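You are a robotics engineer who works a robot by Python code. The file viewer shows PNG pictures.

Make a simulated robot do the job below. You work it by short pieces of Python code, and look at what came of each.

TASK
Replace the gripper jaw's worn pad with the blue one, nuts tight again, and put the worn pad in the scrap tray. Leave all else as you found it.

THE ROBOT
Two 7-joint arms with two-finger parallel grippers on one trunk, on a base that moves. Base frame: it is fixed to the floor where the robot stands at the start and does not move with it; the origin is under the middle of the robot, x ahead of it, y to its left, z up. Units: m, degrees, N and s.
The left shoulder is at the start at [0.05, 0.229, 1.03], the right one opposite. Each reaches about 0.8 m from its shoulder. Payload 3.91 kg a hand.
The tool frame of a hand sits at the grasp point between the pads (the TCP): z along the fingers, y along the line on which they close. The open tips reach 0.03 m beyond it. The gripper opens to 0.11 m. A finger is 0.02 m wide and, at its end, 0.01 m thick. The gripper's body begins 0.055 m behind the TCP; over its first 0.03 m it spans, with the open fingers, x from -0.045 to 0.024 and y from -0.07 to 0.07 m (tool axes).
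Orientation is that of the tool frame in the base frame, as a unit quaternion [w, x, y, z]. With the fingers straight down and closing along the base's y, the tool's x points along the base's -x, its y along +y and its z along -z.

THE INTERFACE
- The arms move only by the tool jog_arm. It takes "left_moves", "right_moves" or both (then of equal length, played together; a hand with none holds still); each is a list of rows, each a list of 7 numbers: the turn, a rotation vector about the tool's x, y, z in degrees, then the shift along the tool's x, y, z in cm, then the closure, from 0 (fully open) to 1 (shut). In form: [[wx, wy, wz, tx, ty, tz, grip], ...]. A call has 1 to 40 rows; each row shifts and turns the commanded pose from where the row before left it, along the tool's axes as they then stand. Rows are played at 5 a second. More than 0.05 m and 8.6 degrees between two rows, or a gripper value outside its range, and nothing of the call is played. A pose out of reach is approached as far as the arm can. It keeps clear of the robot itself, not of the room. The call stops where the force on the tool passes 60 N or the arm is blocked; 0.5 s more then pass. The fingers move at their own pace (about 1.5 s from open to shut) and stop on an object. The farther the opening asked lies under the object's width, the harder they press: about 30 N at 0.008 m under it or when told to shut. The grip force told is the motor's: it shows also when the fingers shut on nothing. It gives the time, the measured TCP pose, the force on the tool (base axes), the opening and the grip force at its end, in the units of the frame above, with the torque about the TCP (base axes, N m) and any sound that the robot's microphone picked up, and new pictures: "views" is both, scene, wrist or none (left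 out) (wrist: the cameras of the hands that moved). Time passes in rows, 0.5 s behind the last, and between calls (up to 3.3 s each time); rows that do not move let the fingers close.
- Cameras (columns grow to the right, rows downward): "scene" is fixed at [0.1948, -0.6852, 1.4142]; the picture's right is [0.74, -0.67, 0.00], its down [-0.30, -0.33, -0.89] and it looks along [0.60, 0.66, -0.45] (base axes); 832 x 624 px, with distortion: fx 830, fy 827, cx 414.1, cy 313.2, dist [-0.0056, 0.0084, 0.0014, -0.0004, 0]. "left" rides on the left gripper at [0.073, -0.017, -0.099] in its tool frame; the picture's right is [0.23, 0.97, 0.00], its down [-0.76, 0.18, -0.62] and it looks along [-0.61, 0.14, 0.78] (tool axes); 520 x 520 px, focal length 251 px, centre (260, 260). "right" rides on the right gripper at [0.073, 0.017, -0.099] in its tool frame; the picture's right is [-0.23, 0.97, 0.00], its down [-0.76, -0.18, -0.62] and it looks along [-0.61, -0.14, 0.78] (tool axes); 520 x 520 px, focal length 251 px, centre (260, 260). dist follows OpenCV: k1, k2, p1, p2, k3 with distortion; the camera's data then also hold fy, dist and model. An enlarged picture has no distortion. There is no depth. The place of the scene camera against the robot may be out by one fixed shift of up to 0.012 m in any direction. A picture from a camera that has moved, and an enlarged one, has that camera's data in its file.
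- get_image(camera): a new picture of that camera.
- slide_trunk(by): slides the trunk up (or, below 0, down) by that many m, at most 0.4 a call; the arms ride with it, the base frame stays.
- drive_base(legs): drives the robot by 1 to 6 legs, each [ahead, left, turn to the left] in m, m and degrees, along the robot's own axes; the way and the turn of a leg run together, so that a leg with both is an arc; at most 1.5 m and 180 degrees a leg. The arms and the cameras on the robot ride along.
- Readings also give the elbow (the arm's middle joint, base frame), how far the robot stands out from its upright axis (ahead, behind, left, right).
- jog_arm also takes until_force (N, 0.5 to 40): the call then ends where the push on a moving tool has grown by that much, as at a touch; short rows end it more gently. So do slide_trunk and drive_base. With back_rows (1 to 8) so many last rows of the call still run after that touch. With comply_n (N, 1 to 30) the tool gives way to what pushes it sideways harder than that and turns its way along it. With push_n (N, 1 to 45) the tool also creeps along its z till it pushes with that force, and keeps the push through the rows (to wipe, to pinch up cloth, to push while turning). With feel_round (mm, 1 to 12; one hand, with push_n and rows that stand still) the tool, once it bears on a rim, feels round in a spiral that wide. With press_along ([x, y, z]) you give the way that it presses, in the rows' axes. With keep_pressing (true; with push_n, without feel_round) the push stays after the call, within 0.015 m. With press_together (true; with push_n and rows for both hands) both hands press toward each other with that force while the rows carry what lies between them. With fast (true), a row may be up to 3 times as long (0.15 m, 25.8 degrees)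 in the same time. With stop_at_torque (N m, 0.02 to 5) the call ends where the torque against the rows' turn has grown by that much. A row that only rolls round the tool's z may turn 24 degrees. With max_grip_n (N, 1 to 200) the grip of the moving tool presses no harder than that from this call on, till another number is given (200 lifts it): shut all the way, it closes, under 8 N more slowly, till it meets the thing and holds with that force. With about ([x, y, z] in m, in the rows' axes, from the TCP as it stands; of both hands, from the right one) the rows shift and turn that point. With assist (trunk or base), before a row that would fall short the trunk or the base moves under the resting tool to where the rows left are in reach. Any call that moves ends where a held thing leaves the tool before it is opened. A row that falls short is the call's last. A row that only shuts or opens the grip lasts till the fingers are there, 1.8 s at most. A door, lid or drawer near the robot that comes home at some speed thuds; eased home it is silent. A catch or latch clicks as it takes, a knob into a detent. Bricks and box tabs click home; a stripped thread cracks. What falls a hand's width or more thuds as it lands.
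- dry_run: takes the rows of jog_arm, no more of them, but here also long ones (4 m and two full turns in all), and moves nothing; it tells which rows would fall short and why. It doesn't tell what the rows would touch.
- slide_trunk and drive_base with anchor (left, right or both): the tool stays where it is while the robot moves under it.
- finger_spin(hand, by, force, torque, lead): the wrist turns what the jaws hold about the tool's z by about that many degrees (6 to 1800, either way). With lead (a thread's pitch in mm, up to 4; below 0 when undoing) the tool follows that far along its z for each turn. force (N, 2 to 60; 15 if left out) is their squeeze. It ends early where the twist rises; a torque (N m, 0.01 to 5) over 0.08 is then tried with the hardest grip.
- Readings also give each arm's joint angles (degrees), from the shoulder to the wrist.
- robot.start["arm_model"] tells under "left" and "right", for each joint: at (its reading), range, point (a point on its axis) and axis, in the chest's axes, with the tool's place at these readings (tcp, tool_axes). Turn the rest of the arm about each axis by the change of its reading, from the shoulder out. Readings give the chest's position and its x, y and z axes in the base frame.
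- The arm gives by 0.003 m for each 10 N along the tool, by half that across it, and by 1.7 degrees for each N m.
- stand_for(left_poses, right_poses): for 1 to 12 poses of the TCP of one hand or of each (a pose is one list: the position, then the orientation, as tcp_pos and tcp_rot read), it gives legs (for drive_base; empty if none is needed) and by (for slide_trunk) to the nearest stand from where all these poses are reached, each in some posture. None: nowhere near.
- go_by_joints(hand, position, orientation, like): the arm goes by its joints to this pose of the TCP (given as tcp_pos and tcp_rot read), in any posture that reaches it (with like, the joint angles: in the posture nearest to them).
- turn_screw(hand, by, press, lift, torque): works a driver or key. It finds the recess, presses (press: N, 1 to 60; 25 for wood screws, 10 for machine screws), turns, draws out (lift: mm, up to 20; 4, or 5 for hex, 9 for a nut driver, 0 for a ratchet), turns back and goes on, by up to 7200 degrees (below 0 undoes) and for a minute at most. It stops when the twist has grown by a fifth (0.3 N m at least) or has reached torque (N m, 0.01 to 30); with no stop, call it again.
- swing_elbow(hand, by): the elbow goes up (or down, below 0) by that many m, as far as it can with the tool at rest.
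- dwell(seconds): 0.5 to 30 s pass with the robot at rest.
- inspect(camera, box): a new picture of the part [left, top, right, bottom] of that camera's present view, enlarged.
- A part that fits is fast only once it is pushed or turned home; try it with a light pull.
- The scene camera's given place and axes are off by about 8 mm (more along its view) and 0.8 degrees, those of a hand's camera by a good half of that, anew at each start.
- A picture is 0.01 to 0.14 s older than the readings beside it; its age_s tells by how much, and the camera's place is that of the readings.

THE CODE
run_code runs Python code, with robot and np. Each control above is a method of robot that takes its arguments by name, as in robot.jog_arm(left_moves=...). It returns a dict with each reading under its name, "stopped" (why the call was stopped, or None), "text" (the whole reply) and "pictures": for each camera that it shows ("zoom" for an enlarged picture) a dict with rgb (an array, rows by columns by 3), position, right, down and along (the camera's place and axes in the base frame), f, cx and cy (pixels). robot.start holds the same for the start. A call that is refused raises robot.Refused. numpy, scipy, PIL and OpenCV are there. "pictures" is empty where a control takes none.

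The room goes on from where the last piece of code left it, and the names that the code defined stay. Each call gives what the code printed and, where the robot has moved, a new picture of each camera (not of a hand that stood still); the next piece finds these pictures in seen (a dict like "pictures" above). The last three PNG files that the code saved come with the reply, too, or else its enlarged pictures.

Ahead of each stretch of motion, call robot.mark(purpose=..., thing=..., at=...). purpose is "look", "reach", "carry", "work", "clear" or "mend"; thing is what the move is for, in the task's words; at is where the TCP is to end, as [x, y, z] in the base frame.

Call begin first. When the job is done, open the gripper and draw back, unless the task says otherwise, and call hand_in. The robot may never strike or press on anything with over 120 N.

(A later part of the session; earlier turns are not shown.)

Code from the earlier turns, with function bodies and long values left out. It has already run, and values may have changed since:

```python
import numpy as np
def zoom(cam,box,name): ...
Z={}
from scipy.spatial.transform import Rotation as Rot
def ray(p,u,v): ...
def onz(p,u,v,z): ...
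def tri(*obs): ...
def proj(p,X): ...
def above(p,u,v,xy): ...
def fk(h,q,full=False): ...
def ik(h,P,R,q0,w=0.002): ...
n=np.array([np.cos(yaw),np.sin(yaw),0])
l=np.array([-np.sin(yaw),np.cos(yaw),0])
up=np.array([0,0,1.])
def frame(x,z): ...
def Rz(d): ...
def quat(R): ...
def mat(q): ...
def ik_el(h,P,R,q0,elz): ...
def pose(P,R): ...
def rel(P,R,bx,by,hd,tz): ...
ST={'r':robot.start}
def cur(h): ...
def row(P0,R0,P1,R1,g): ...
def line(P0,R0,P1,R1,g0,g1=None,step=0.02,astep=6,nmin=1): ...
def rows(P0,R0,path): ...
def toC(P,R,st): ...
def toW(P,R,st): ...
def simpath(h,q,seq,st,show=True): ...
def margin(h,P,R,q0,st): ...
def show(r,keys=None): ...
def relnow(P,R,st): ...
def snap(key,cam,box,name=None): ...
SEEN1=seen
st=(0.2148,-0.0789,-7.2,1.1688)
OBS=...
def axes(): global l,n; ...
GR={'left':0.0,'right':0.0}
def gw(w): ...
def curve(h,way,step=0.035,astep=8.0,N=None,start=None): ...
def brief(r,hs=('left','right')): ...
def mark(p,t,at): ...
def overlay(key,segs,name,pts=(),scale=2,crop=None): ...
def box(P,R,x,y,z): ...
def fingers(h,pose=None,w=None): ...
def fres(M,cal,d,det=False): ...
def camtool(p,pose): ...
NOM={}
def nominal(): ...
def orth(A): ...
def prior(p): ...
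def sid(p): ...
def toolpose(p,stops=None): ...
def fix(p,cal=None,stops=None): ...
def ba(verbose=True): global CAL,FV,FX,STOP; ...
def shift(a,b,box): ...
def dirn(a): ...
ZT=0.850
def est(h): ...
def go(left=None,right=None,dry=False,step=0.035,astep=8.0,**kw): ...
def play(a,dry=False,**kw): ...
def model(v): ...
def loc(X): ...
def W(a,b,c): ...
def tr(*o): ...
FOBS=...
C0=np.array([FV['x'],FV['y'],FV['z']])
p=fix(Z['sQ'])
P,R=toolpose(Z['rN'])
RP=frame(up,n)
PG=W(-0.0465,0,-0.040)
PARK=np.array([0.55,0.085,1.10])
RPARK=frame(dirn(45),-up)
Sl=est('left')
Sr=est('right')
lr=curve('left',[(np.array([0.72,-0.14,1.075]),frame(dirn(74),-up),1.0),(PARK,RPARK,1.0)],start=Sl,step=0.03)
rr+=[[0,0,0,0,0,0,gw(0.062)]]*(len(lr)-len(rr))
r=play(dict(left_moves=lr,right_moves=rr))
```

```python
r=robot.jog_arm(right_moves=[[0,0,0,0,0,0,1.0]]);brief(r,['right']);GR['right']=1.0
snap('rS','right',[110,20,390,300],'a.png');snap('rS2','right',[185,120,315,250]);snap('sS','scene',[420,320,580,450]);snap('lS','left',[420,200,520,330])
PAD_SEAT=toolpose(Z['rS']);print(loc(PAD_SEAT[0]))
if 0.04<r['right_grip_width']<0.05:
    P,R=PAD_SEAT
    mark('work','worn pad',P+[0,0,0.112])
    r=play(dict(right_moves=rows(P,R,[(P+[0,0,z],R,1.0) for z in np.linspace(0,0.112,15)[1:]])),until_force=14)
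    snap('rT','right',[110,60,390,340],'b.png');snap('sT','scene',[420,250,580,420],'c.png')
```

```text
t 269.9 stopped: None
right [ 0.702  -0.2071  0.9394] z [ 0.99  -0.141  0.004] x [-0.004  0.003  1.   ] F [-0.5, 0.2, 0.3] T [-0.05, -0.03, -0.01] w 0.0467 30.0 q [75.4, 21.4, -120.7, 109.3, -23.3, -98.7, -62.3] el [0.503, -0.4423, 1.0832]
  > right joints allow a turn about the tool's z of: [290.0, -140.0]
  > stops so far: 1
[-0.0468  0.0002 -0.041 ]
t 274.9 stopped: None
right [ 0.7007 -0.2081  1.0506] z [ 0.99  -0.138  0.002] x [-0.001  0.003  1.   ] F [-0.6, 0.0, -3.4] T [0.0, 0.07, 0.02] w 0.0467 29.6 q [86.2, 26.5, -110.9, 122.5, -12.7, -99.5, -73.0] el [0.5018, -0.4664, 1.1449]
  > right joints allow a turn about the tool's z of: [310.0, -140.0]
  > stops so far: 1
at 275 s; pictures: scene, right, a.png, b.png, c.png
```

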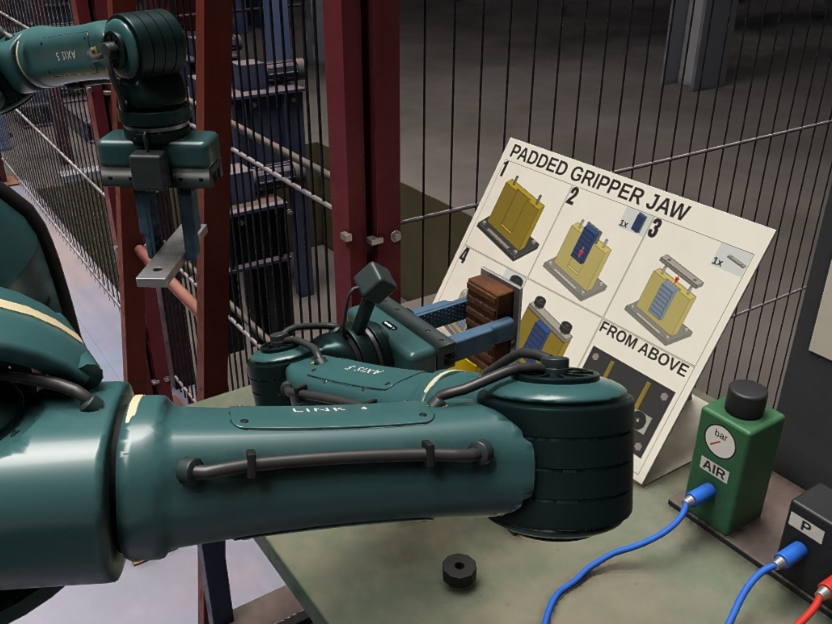

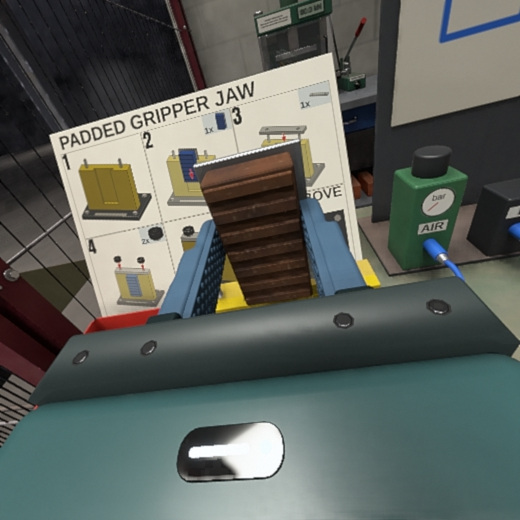

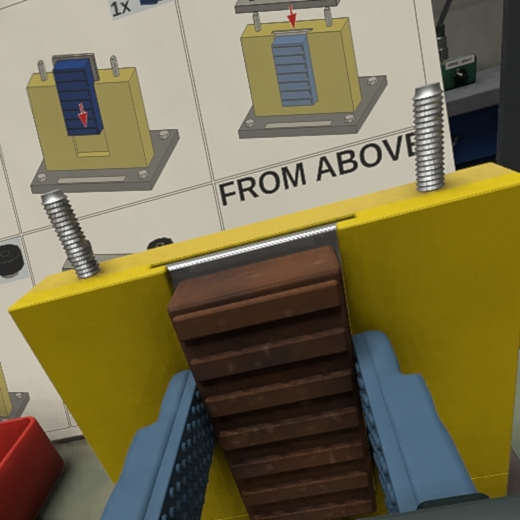

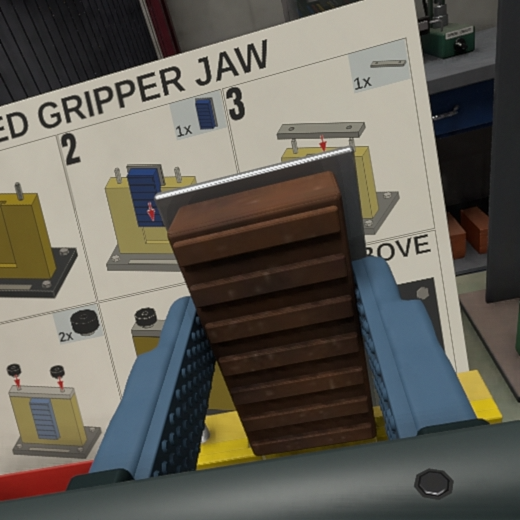

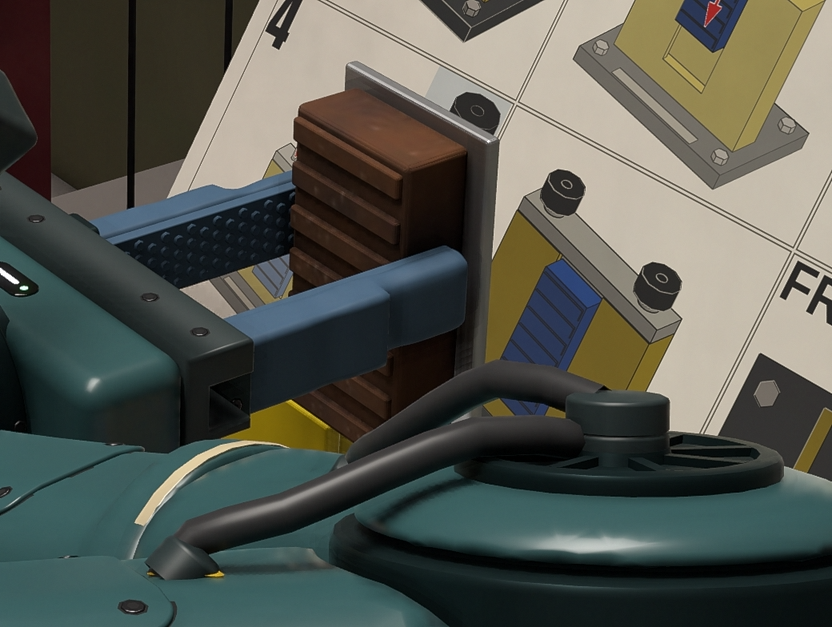

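```python
snap('lT','left',[380,180,520,340],'a.png')
snap('lT2','left',[390,0,520,175],'b.png')
snap('rT2','right',[185,120,315,250],'c.png')
print(shift('rS2','rT2',(100,200,400,400)))
PAD_UP=toolpose(Z['rT']);print(loc(PAD_UP[0]))
S_=dict(SEEN1['scene']);S_['cam']='scene';Z['S1']=S_
for a,b_ in [((363,394),(150,98)),((316,348),(461,173)),((412,318),(324,474))]:
    print(tri((fix(Z['S1']),*a),(fix(Z['lB2']),*b_)))
print(onz(fix(Z['lB2']),52,418,0.882))
```

```text
(array([ 9.5, -2. ]), 0.99117112159729)
[-0.048  -0.001   0.0705]
(array([ 0.7034, -0.0404,  0.8902]), [0.0014, 0.0014])
(array([0.724 , 0.0859, 0.8907]), [0.0009, 0.0009])
(array([0.8787, 0.068 , 0.8894]), [0.0016, 0.0016])
[ 0.8664 -0.0615  0.882 ]
at 275 s; pictures: a.png, b.png, c.png
```

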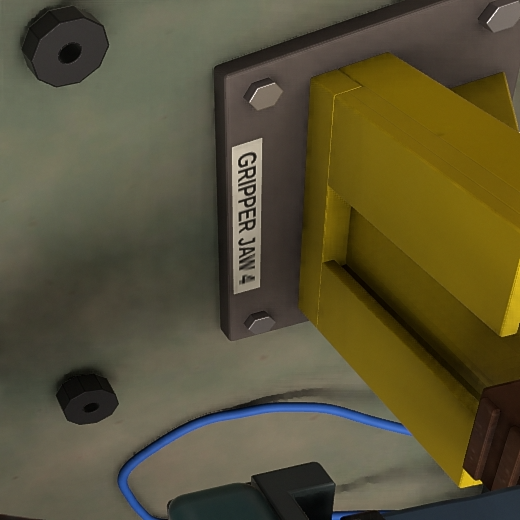

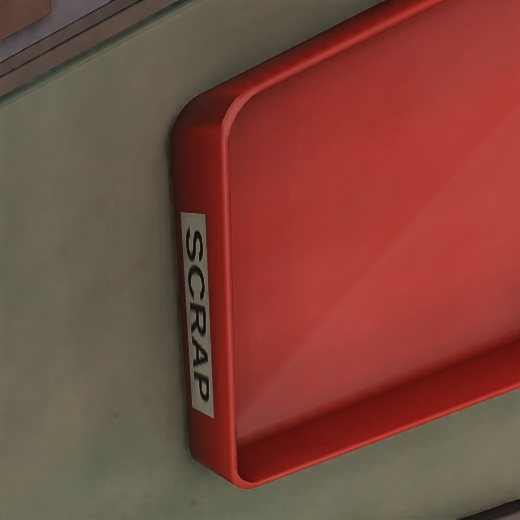

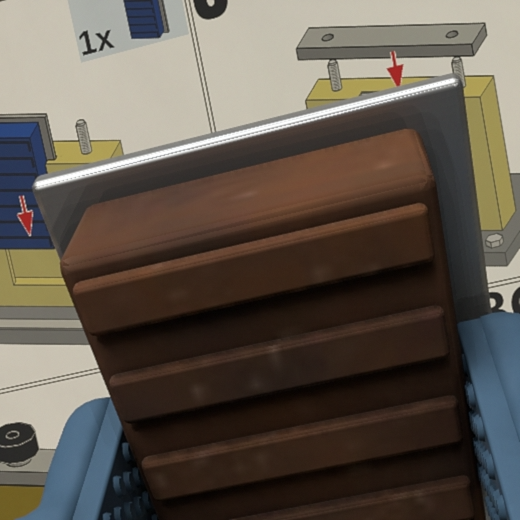

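```python
Sr=est('right')
padpts=np.array([[x,y,0.041] for x in(0.040,-0.0585) for y in(-0.03,0.03)])
TC=np.array([0.7034,-0.0404,0])
def traypose(tilt,yawd,tdir,da,db):
    R=Rot.from_rotvec(np.cross(-up,dirn(tdir))*np.radians(tilt)).as_matrix()@frame(dirn(yawd),-up)
    pts=padpts@R.T;c=TC+da*n+db*l
    P=c-pts.mean(0);P[2]=0.853-pts[:,2].min()
    return P,R,pts+P
for tilt in(6,9,12,15,18):
  for yawd,tdir in((-8,25),(15,25)):
    P,R,pts=traypose(tilt,yawd,tdir,0.064,0.055)
    via=[(Sr[0]+[-0.025,0.035,0.012],Sr[1],1.0),(np.array([0.72,-0.05,1.03]),frame(up+n,n+0.2*l-up),1.0),(P+[-0.005,-0.003,0.055],R,1.0),(P,R,1.0)]
    t=robot.dry_run(right_moves=curve('right',via,start=Sr))['text']
    print(tilt,yawd,P.round(3),((pts-TC)@n).min().round(3),((pts-TC)@l).min().round(3),t[:150])
```

```text
6 -8 [0.78  0.002 0.901] 0.015 0.025 right hand would fall short: row 14 (row 14: joint 2 at its end (1 is at the shoulder); short by 0.033 m and 0.0 degrees; no clear posture reaches the
6 15 [0.779 0.006 0.9  ] 0.007 0.008 right hand would fall short: row 14, 15 (row 14: joint 2 at its end (1 is at the shoulder); short by 0.004 m and 1.0 degrees; no clear posture reaches
9 -8 [0.778 0.001 0.904] 0.015 0.025 every row is in reach
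9 15 [0.777 0.005 0.903] 0.007 0.008 every row is in reach
12 -8 [0.776 0.    0.907] 0.015 0.025 every row is in reach
12 15 [0.775 0.004 0.906] 0.008 0.009 every row is in reach
15 -8 [ 0.774 -0.001  0.91 ] 0.015 0.025 every row is in reach
15 15 [0.774 0.003 0.909] 0.008 0.009 every row is in reach
18 -8 [ 0.772 -0.002  0.912] 0.016 0.024 every row is in reach
18 15 [0.772 0.002 0.911] 0.009 0.01 every row is in reach
at 275 s; pictures: scene
```

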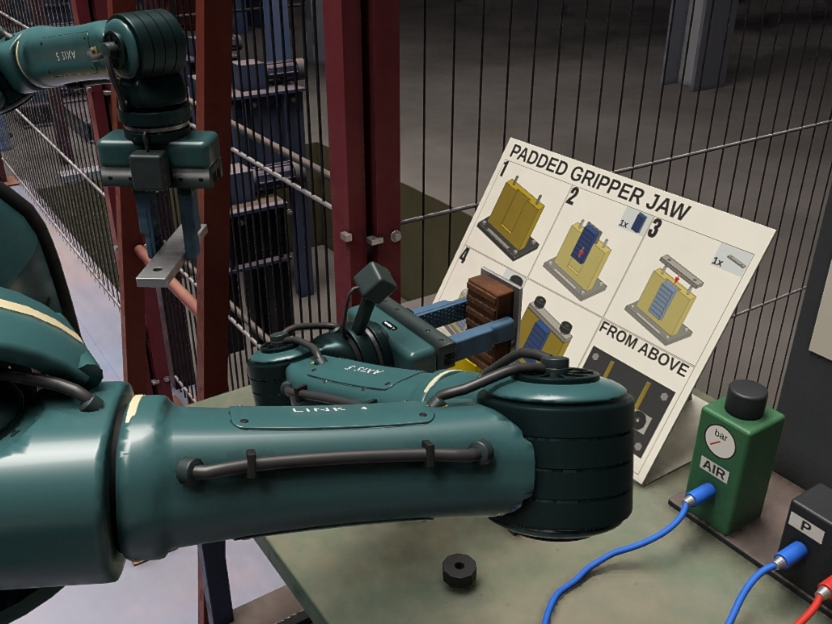

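```python
def grid(x,y,z,d=0.008):
    ax=[np.linspace(a,b_,max(2,int((b_-a)/d)+1)) for a,b_ in(x,y,z)]
    return np.array(np.meshgrid(*ax)).reshape(3,-1).T
def handpts(w,h):
    s=1 if h=='right' else -1
    return np.vstack([grid((-.01,.01),(w/2,w/2+.013),(-.055,.03),.005),grid((-.01,.01),(-w/2-.013,-w/2),(-.055,.03),.005),grid((-.045,.024),(-.07,.07),(-.11,-.055)),grid((-.045,.045),(-.045,.045),(-.24,-.11),.015),grid((.05,.10),(s*.017-.02,s*.017+.02),(-.125,-.085))])
def boxd(X,lo,hi):
    return np.linalg.norm(np.maximum(np.maximum(np.array(lo)-X,X-np.array(hi)),0),axis=1).min()
def clear(h,rws,held=None,w=None,start=None,verbose=False):
    P,R=start or est(h);out={}
    for i,x in enumerate(rws):
        P=P+R@np.array(x[3:6])/100;R=R@Rot.from_rotvec(np.radians(x[:3])).as_matrix()
        pts=handpts(w if w else 0.11*(1-x[6]),h)
        if held is not None: pts=np.vstack([pts,held])
        X=P+pts@R.T;L_=np.c_[(X-C0)@n,(X-C0)@l,X[:,2]-C0[2]];T=np.c_[(X-TC)@n,(X-TC)@l,X[:,2]]
        d=dict(body=boxd(L_,(-.015,-.075,-.13),(.015,.075,0)),studs=min(boxd(L_,(-.004,s*.053-.004,0),(.004,s*.053+.004,.025)) for s in(1,-1)),
          tray=min(boxd(T,(0,0,.85),(.003,.128,.89)),boxd(T,(0,0,.85),(.158,.003,.89)),boxd(T,(0,.125,.85),(.158,.128,.89)),boxd(T,(.155,0,.85),(.158,.128,.89))),table=X[:,2].min()-ZT,
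          air=boxd(X,(.81,-.47,.85),(.92,-.36,1.01)),card=float(((0.1+(X[:,2]-.85)*0.56)-L_[:,0]).min()*0.87))
        if verbose: print(i,{k:round(float(v),3) for k,v in d.items()})
        for k,v in d.items():
            if k not in out or v<out[k][0]: out[k]=(round(float(v),3),i)
    return out
PADPTS=np.vstack([grid((-.0585,.04),(-.03,.03),(.037,.041),.005),grid((-.054,.036),(-.023,.023),(.013,.037),.006)])
P,R,pts=traypose(10,-8,25,0.066,0.057);TRAYP=(P,R)
via=[(Sr[0]+[-0.022,0.025,0.018],Sr[1],1.0),(np.array([0.715,-0.06,1.04]),frame(up+n,n+0.2*l-up),1.0),(P+[-0.006,-0.003,0.058],R,1.0),(P+[0,0,0.006],R,1.0)]
rr=curve('right',via,start=Sr,step=0.03)
print(clear('right',rr,PADPTS,0.047))
mark('carry','worn pad',P)
r=play(dict(right_moves=rr))
if r: snap('lU','left',[380,0,520,180],'a.png')
```

```text
{'body': (0.024, 0), 'studs': (0.021, 0), 'tray': (0.013, 13), 'table': (0.009, 14), 'air': (0.153, 0), 'card': (0.059, 14)}
t 278.5 stopped: None
right [0.7803 0.006  0.9104] z [ 0.157  0.071 -0.985] x [ 0.979 -0.143  0.145] F [-0.3, -0.5, -2.7] T [-0.03, -0.03, 0.0] w 0.0467 29.9 q [77.3, -23.8, -75.6, 28.2, 64.0, -79.3, -128.0] el [0.5209, -0.2043, 1.1109]
  > right joints allow a turn about the tool's z of: [300.0, -40.0]
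  > stops so far: 1
at 278 s; pictures: scene, right, a.png
```

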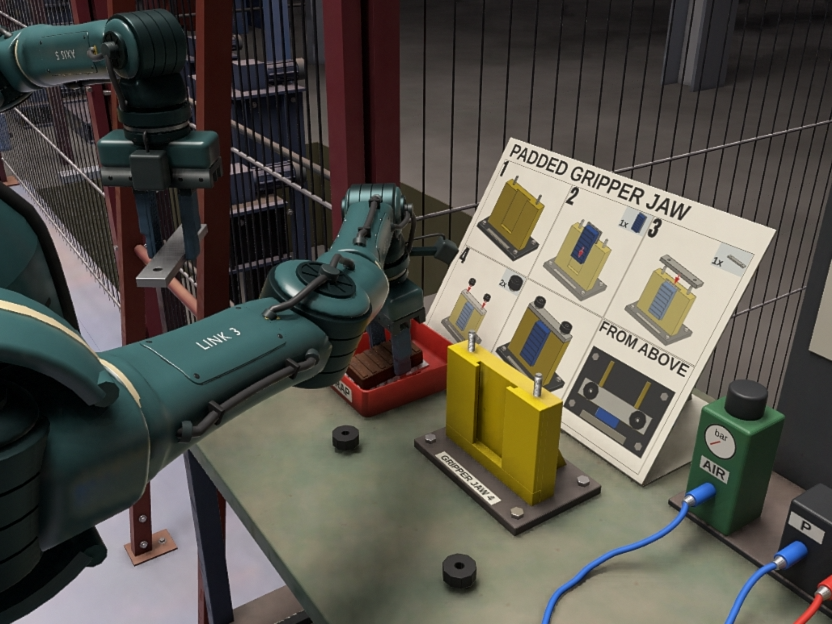

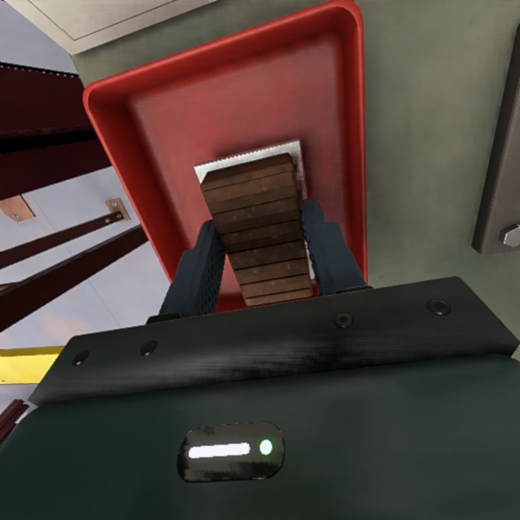

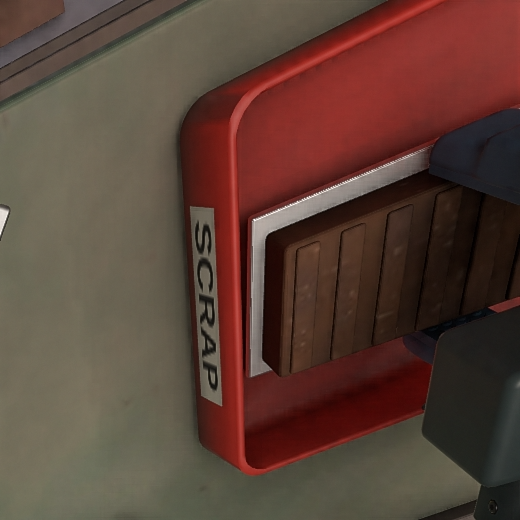

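```python
P,R=est('right')
r=play(dict(right_moves=rows(P,R,[(P-[0,0,z],R,1.0) for z in np.arange(1,7)*0.002])),until_force=2.5)
snap('sV','scene',[430,325,570,505],'a.png')
# blue pad from the two earlier views
Z['r2']['cam']='right'
pl=fix(Z['lE3']);pr=fix(Z['r2'])
zc=ZT+0.0035
for uv in[(130,259),(385,146),(503,315),(268,408)]: print('plate lE3',onz(pl,*uv,zc))
print('plate r2',onz(pr,161,148,zc),onz(pr,311,203,zc))
for uv in[(218,324),(427,232),(345,464)]: print('rubber lE3',onz(pl,*uv,ZT+0.027))
for uv in[(149,180),(144,238)]: print('rubber r2',onz(pr,*uv,ZT+0.027))
```

```text
t 279.9 stopped: stopped in row 5 (right hand): the force on the tool changed by as much as was asked; the commanded pose now lies on the row's line, as far along as the tool got
right [0.7802 0.0041 0.9071] z [ 0.157  0.071 -0.985] x [ 0.979 -0.145  0.145] F [0.1, 0.1, -2.1] T [-0.03, 0.01, -0.01] w 0.0467 29.6 q [76.6, -23.5, -75.8, 28.8, 63.6, -79.0, -127.7] el [0.5209, -0.2039, 1.1091]
  > right joints allow a turn about the tool's z of: [300.0, -40.0]
  > stops so far: 1
  > stopped in row 5 (right hand): the force on the tool changed by as much as was asked; the commanded pose now lies on the row's line, as far along as the tool got
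plate lE3 [ 0.52   -0.5228  0.8535]
plate lE3 [ 0.5664 -0.5597  0.8535]
plate lE3 [ 0.5058 -0.6373  0.8535]
plate lE3 [ 0.4595 -0.6014  0.8535]
plate r2 [ 0.462  -0.5983  0.8535] [ 0.5157 -0.532   0.8535]
rubber lE3 [ 0.5251 -0.5269  0.877 ]
rubber lE3 [ 0.5625 -0.5541  0.877 ]
rubber lE3 [ 0.469  -0.5997  0.877 ]
rubber r2 [ 0.4696 -0.5983  0.877 ]
rubber r2 [ 0.5036 -0.6248  0.877 ]
at 280 s; pictures: scene, right, a.png
```

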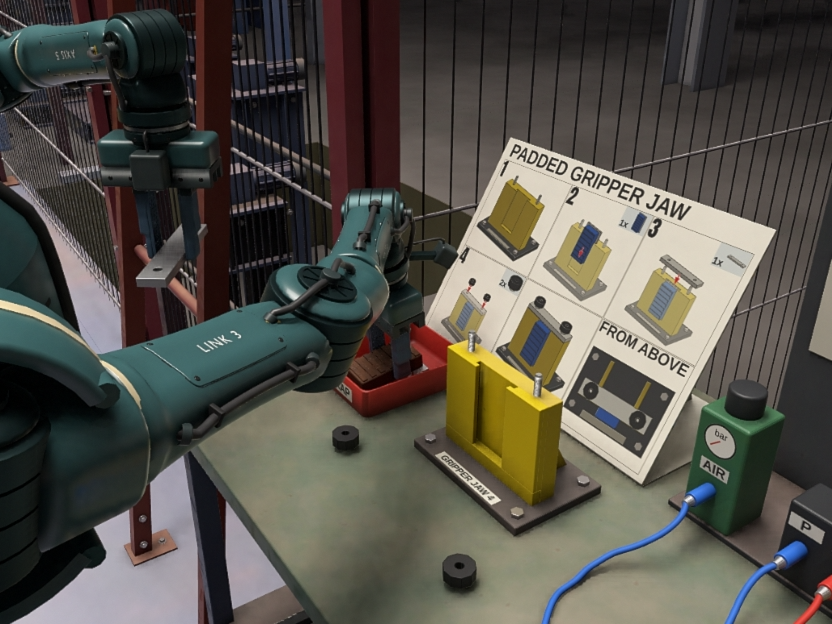

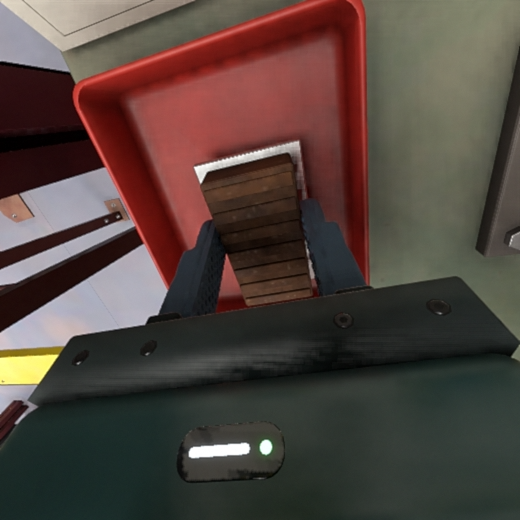

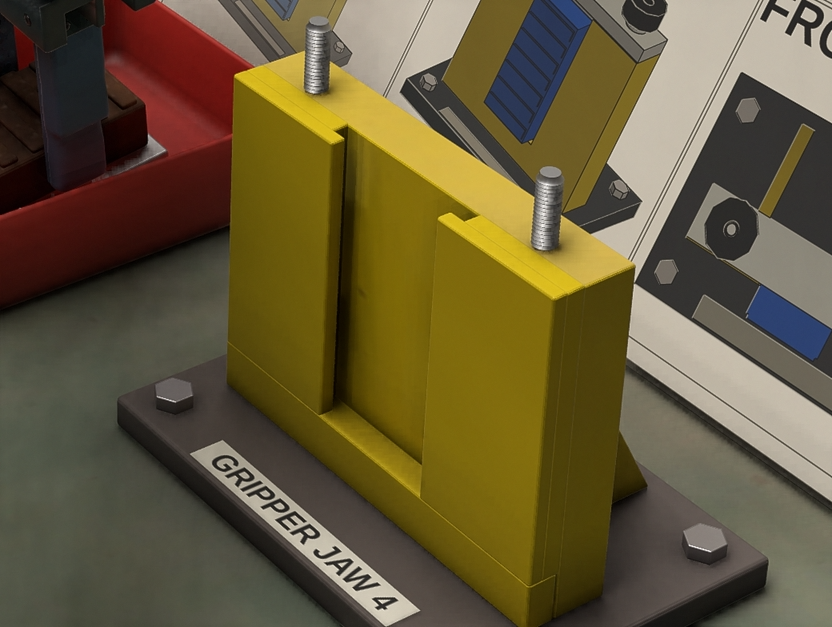

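```python
Sr=est('right');P,R=Sr
BC=np.array([0.513,-0.580,0]);BA_=-127.8
RBL=frame(dirn(BA_),-up);PBL=BC+0.009*dirn(BA_)+[0,0,0.891]
GR['right']=gw(0.062)
via=[(P+[-0.006,-0.003,0.045],R,gw(0.062)),(np.array([0.72,-0.05,1.0]),frame(dirn(-20),[.12,.05,-1]),gw(0.064)),(np.array([0.62,-0.30,1.01]),frame(dirn(-75),-up),gw(0.066)),(PBL+[0.005,0.02,0.07],frame(dirn(-122),-up),gw(0.066)),(PBL+[0,0,0.042],RBL,gw(0.066))]
rr=[[0,0,0,0,0,0,gw(0.062)]]*3+curve('right',via,start=Sr,step=0.035)
print(len(rr),clear('right',rr))
mark('reach','blue pad',PBL)
r=play(dict(right_moves=rr))
if r:
    snap('rW','right',[150,80,370,300],'a.png');snap('lW','left',[380,0,520,180],'b.png')
```

```text
25 {'body': (0.035, 10), 'studs': (0.048, 10), 'tray': (0.008, 0), 'table': (0.021, 0), 'air': (0.14, 14), 'card': (0.084, 0)}
t 285.6 stopped: None
right [ 0.5076 -0.5856  0.9294] z [-0.001  0.006 -1.   ] x [-0.611 -0.792 -0.004] F [0.6, -0.5, 0.7] T [-0.01, -0.01, 0.02] w 0.0654 0.1 q [66.2, 90.9, -75.0, 108.0, 88.1, -81.6, -42.4] el [0.2091, -0.6223, 1.1644]
  > right joints allow a turn about the tool's z of: [210.0, -130.0]
  > stops so far: 1
at 286 s; pictures: scene, right, a.png, b.png
```

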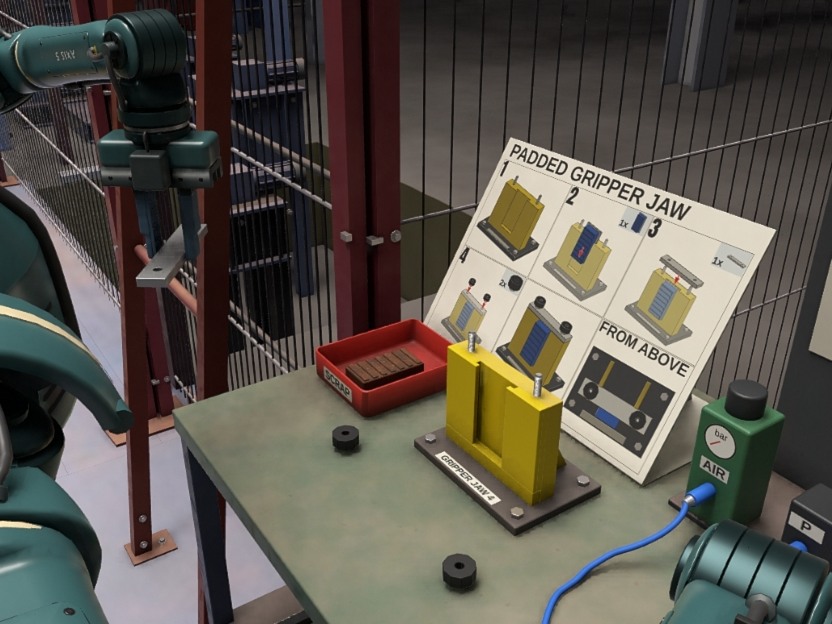

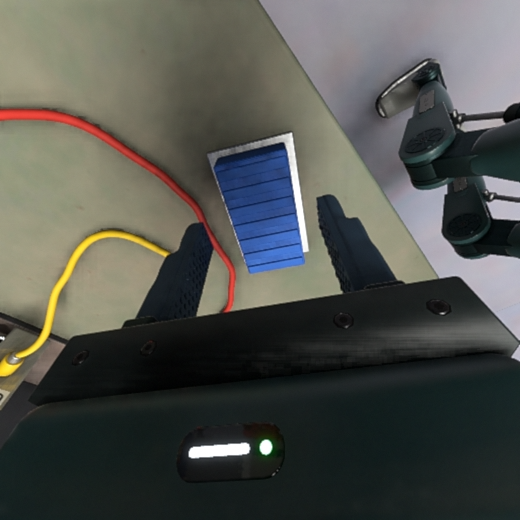

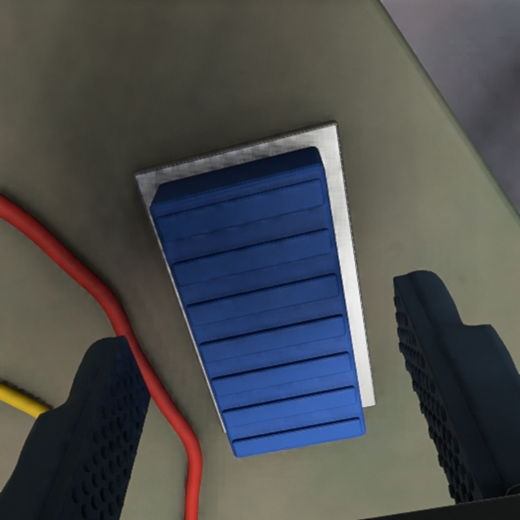

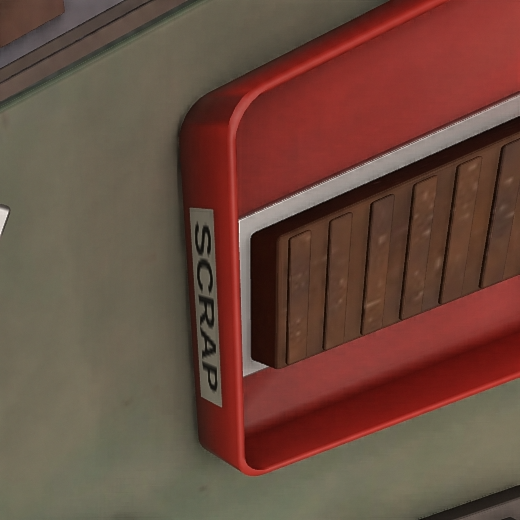

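```python
p=fix(Z['rW']);P,R=toolpose(Z['rW']);print(P,R[:,2])
for zc in(0.853,0.854):
    c=[onz(p,*uv,zc) for uv in[(135,175),(336,123),(375,405)]]
    e1=c[1]-c[2];e2=c[1]-c[0]
    print(zc,(c[0]+c[2])/2,np.linalg.norm(e1),np.linalg.norm(e2),np.degrees(np.arctan2(e1[1],e1[0])),np.degrees(np.arctan2(e2[1],e2[0]))+90)
for zc in(0.875,0.876,0.877):
    c=[onz(p,*uv,zc) for uv in[(152,208),(323,166),(367,434),(235,457)]]
    e1=(c[1]-c[2]+c[0]-c[3])/2;e2=(c[1]-c[0]+c[2]-c[3])/2
    print(zc,np.mean(c,0),np.linalg.norm(e1),np.linalg.norm(e2),np.degrees(np.arctan2(e1[1],e1[0])))
# worn pad in the tool frame (two cameras)
Pu,Ru=toolpose(Z['rT'])
for nm,a,b_ in[('plTL',(156,199),(346,68)),('plTR',(349,153),(489,143)),('rubTR',(338,198),(405,171)),('rubTL',(168,239),(297,108))]:
    X,e=tri((fix(Z['rT']),*a),(fix(Z['sT']),*b_));print(nm,Ru.T@(X-Pu)*1000,e)
snap('rW2','right',[195,120,305,230],'a.png');snap('rW3','right',[225,200,325,300],'b.png')
```

```text
[ 0.5073 -0.5862  0.9289] [-0.0013  0.0073 -1.    ]
0.853 [ 0.5163 -0.5753  0.853 ] 0.09882595971680869 0.058640327770297554 -127.97282077749355 232.44050530687426
0.854 [ 0.5159 -0.5756  0.854 ] 0.0982748050764778 0.058313289319532856 -127.9728207774935 232.44050530687434
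0.875 [ 0.5155 -0.5756  0.875 ] 0.08930780517305398 0.04603581414773295 -127.98478448228269
0.876 [ 0.515 -0.576  0.876] 0.08874007628428227 0.04574316490437564 -127.9847844822827
0.877 [ 0.5146 -0.5763  0.877 ] 0.08817234739551048 0.04545051566101833 -127.98478448228266
plTL [ 39.3374 -29.2488  36.7668] [0.0002, 0.0002]
plTR [38.9412 28.3385 37.9591] [0.0006, 0.0006]
rubTR [34.8661 22.4942 15.3543] [0.0005, 0.0005]
rubTL [ 34.4804 -23.473   16.0334] [0.0007, 0.0007]
at 286 s; pictures: a.png, b.png
```

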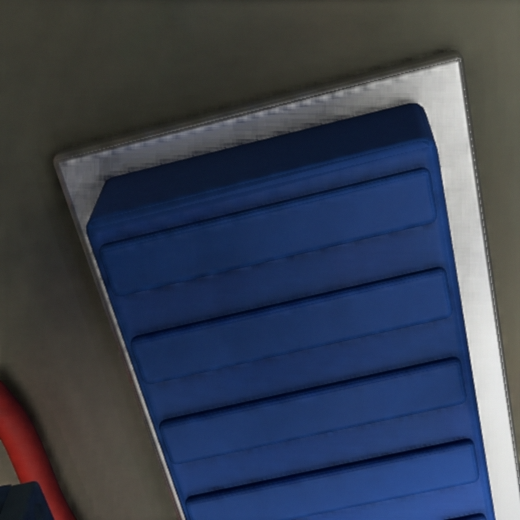

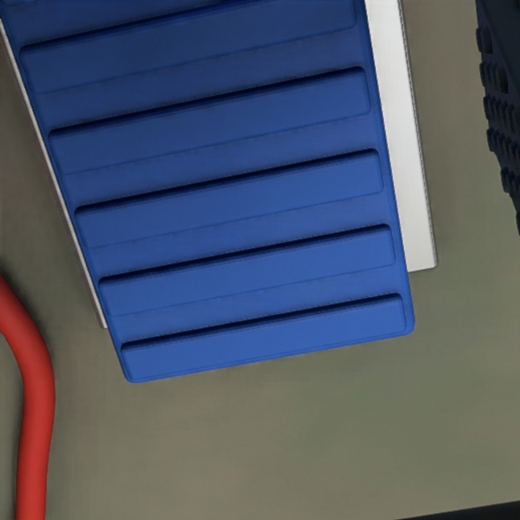

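```python
BC=np.array([0.5159,-0.5756,0]);BA_=-127.9
RBL=frame(dirn(BA_),-up);PBL=BC+0.010*dirn(BA_)+[0,0,0.8918]
mark('reach','blue pad',PBL)
r=go(right=[(PBL+[0,0,0.018],RBL,gw(0.064)),(PBL,RBL,gw(0.064))],step=0.012)
snap('rX','right',[110,60,390,340],'a.png');snap('rX2','right',[185,120,315,250],'b.png')
P,R=toolpose(Z['rX']);print(P,R[:,2],R[:,0],R.T@(BC+[0,0,0.8535]-P))
```

```text
t 287.0 stopped: None
right [ 0.5107 -0.5845  0.8925] z [ 0.008 -0.003 -1.   ] x [-0.616 -0.787 -0.003] F [0.2, -0.2, 0.3] T [0.02, -0.02, -0.03] w 0.0651 0.1 q [62.6, 89.0, -77.5, 106.8, 84.9, -75.6, -40.7] el [0.2206, -0.6194, 1.1586]
  > right joints allow a turn about the tool's z of: [210.0, -130.0]
  > stops so far: 1
[ 0.5106 -0.5849  0.8926] [ 0.0073 -0.0024 -1.    ] [-0.6168 -0.7871 -0.0026] [-0.0105  0.0018  0.0391]
at 287 s; pictures: scene, right, a.png, b.png
```

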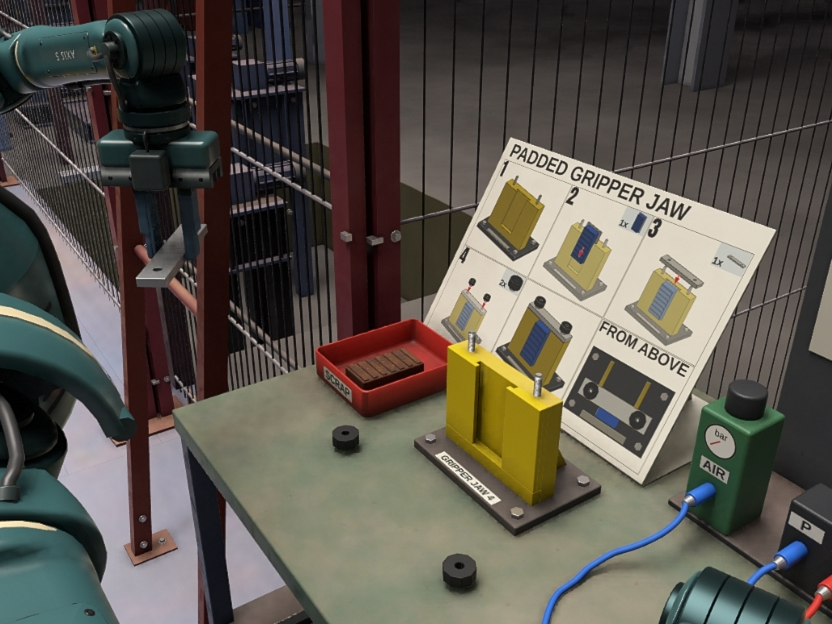

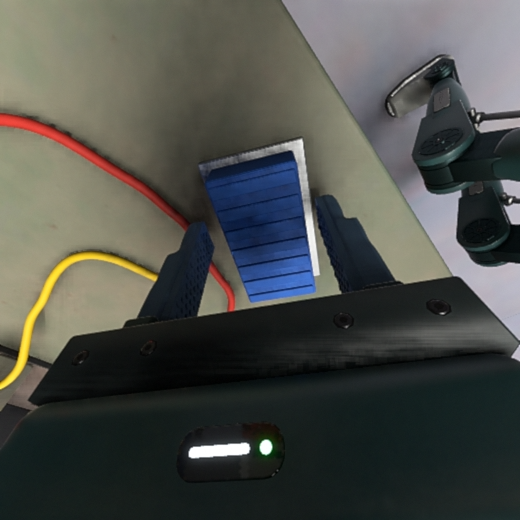

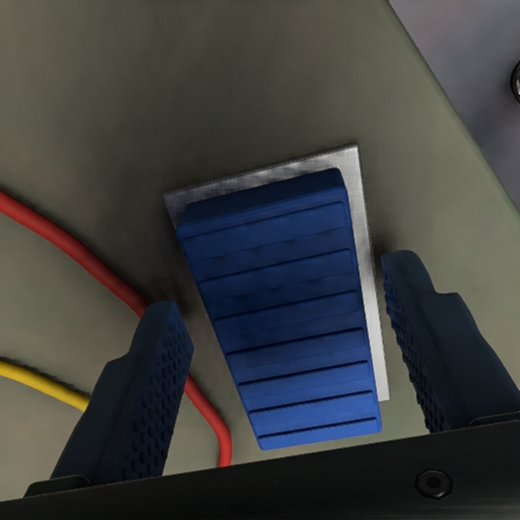

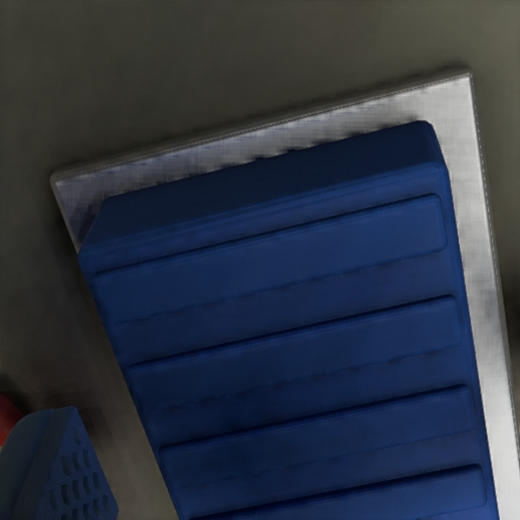

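```python
r=robot.jog_arm(right_moves=[[0,0,0,0,0.17,0.1,gw(0.056)],[0,0,0,0,0,0,1.0]]);brief(r,['right']);GR['right']=1.0
snap('rY','right',[110,60,390,340],'a.png');snap('rY2','right',[185,120,315,250],'b.png')
Sr=est('right');Sl=est('left');P,R=Sr
UPP=W(-0.0472,0,0.0585+0.012);RP=frame(up,n)
def part(Ra,Rb,t): return Ra@Rot.from_rotvec(Rot.from_matrix(Ra.T@Rb).as_rotvec()*t).as_matrix()
via=[(P+[0,0,0.035],R,1.0),(np.array([0.575,-0.49,1.02]),frame(dirn(-95),[0.15,0.1,-1]),1.0),(np.array([0.655,-0.33,1.07]),frame(-l+1.2*up+0.5*n,n+0.35*l-0.8*up),1.0),(UPP-0.022*n+[0,-0.02,0.012],part(frame(-l+1.2*up+0.5*n,n+0.35*l-0.8*up),RP,0.85),1.0),(UPP,RP,1.0)]
rr=curve('right',via,start=Sr,step=0.03)
print(len(rr),clear('right',rr,PADPTS,0.047))
LOOK=W(-0.045,0.205,0.13);RLOOK=frame(dirn(35),-up)
lr=curve('left',[(LOOK,RLOOK,1.0)],start=Sl,N=12)
lr=[[0,0,0,0,0,0,1.0]]*(len(rr)-len(lr))+lr
play(dict(left_moves=lr,right_moves=rr),dry=True)
q=simpath('right',np.array(ST['r']['right_joint angles']),[('a',)+w[:2] for w in via],st)
t,A=NOM['left'];cam=dict(position=LOOK+RLOOK@t,f=251,cx=260,cy=260);cam['right'],cam['down'],cam['along']=(RLOOK@A).T
print([proj(cam,W(-0.007,b_,z)).round(0) for b_ in(0.03,-0.03) for z in(0,0.012,0.11,-0.1)])
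```

```text
t 288.2 stopped: None
right [ 0.5072 -0.5834  0.8936] z [ 0.004 -0.    -1.   ] x [-0.616 -0.787 -0.003] F [-0.6, -0.7, -0.4] T [0.09, -0.07, -0.05] w 0.0466 30.4 q [62.5, 89.2, -77.5, 107.1, 84.9, -75.5, -40.7] el [0.2185, -0.6226, 1.1583]
  > right joints allow a turn about the tool's z of: [210.0, -130.0]
  > stops so far: 1
24 {'body': (0.012, 23), 'studs': (0.019, 22), 'tray': (0.154, 23), 'table': (0.021, 0), 'air': (0.115, 16), 'card': (0.162, 23)}
DRY 24 every row is in reach
a [ 65.  91. -75. 109.  87. -81. -40.] 0.0 [ 0.21 -0.62  1.17]
a [ 76.  79. -67. 113.  92. -89. -59.] 0.0 [ 0.27 -0.62  1.16]
a [ 75.  67. -70. 134.  49. -64. -78.] 0.0 [ 0.34 -0.6   1.14]
a [ 74.  34. -93. 130. -12. -97. -83.] 0.0 [ 0.47 -0.5   1.09]
a [ 72.  29. -97. 122. -21. -96. -86.] 0.0 [ 0.48 -0.48  1.08]
[array([367., 271.]), array([370., 278.]), array([409., 354.]), array([345., 228.]), array([382., 299.]), array([386., 306.]), array([424., 382.]), array([359., 254.])]
at 288 s; pictures: scene, right, a.png, b.png
```

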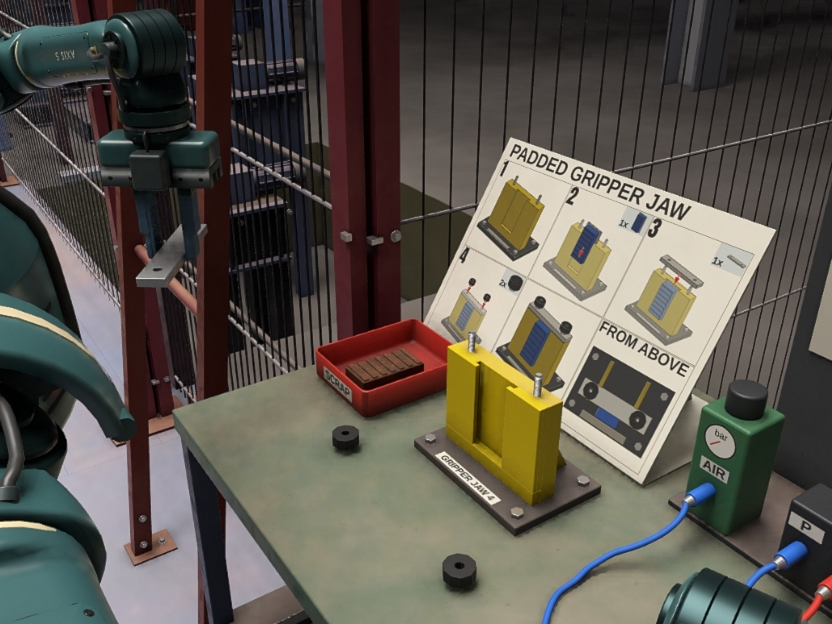

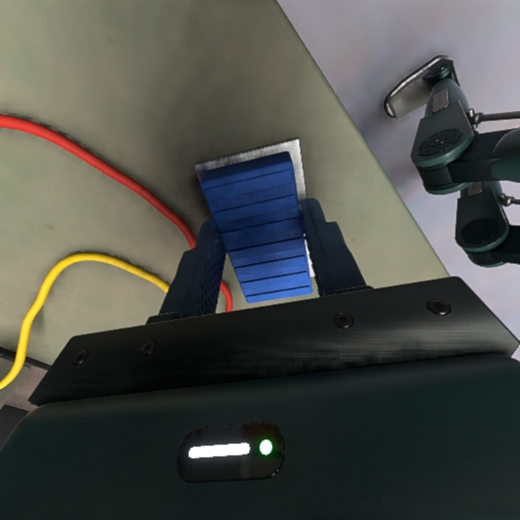

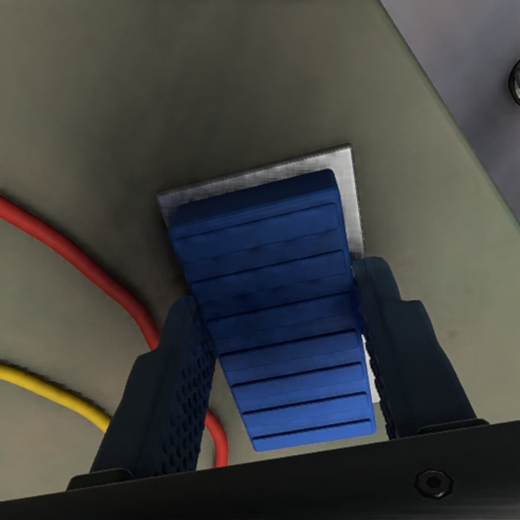

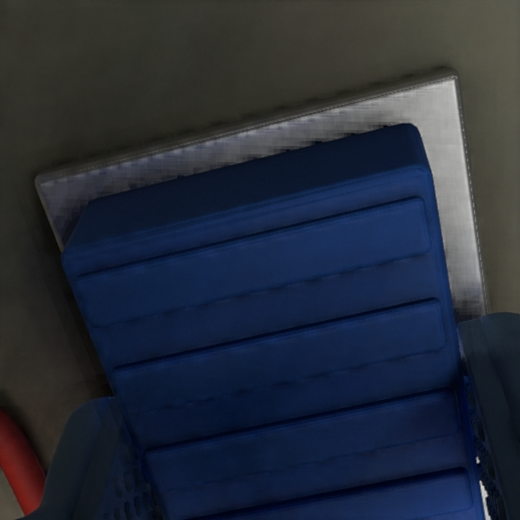

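```python
UPP=W(-0.048,0,0.0585+0.012);via[-1]=(UPP,RP,1.0)
rr=curve('right',via,start=Sr,step=0.03)
RLOOK=frame(dirn(30),-up);LOOK=W(-0.045,0.205,0.13)
lr=curve('left',[(LOOK,RLOOK,1.0)],start=Sl,N=12)
lr=[[0,0,0,0,0,0,1.0]]*(len(rr)-len(lr))+lr
mark('carry','blue pad',UPP)
r=play(dict(left_moves=lr,right_moves=rr))
if r:
    snap('rZ','right',[110,60,390,340],'a.png');snap('lZ','left',[345,235,445,335],'b.png');snap('sZ','scene',[420,250,580,420],'c.png')
```

```text
t 293.5 stopped: None
left [ 0.7328 -0.0039  1.1111] z [ 0.001 -0.002 -1.   ] x [ 0.867  0.499 -0.001] F [0.1, -0.1, -3.2] T [0.03, -0.02, 0.02] w 0.0293 30.2 q [104.4, 30.0, -87.8, 83.4, -78.5, 100.6, 91.7] el [0.5783, 0.249, 1.2417]
right [ 0.7032 -0.2071  1.0468] z [ 0.991 -0.134 -0.004] x [0.005 0.004 1.   ] F [0.3, 0.6, -2.0] T [0.0, 0.09, 0.03] w 0.0466 29.8 q [74.2, 29.3, -99.6, 121.9, -20.2, -95.7, -83.2] el [0.4836, -0.4774, 1.0922]
  > left joints allow a turn about the tool's z of: [260.0, -80.0]
  > right joints allow a turn about the tool's z of: [270.0, -140.0]
  > stops so far: 1
at 293 s; pictures: scene, right, left, a.png, b.png, c.png
```

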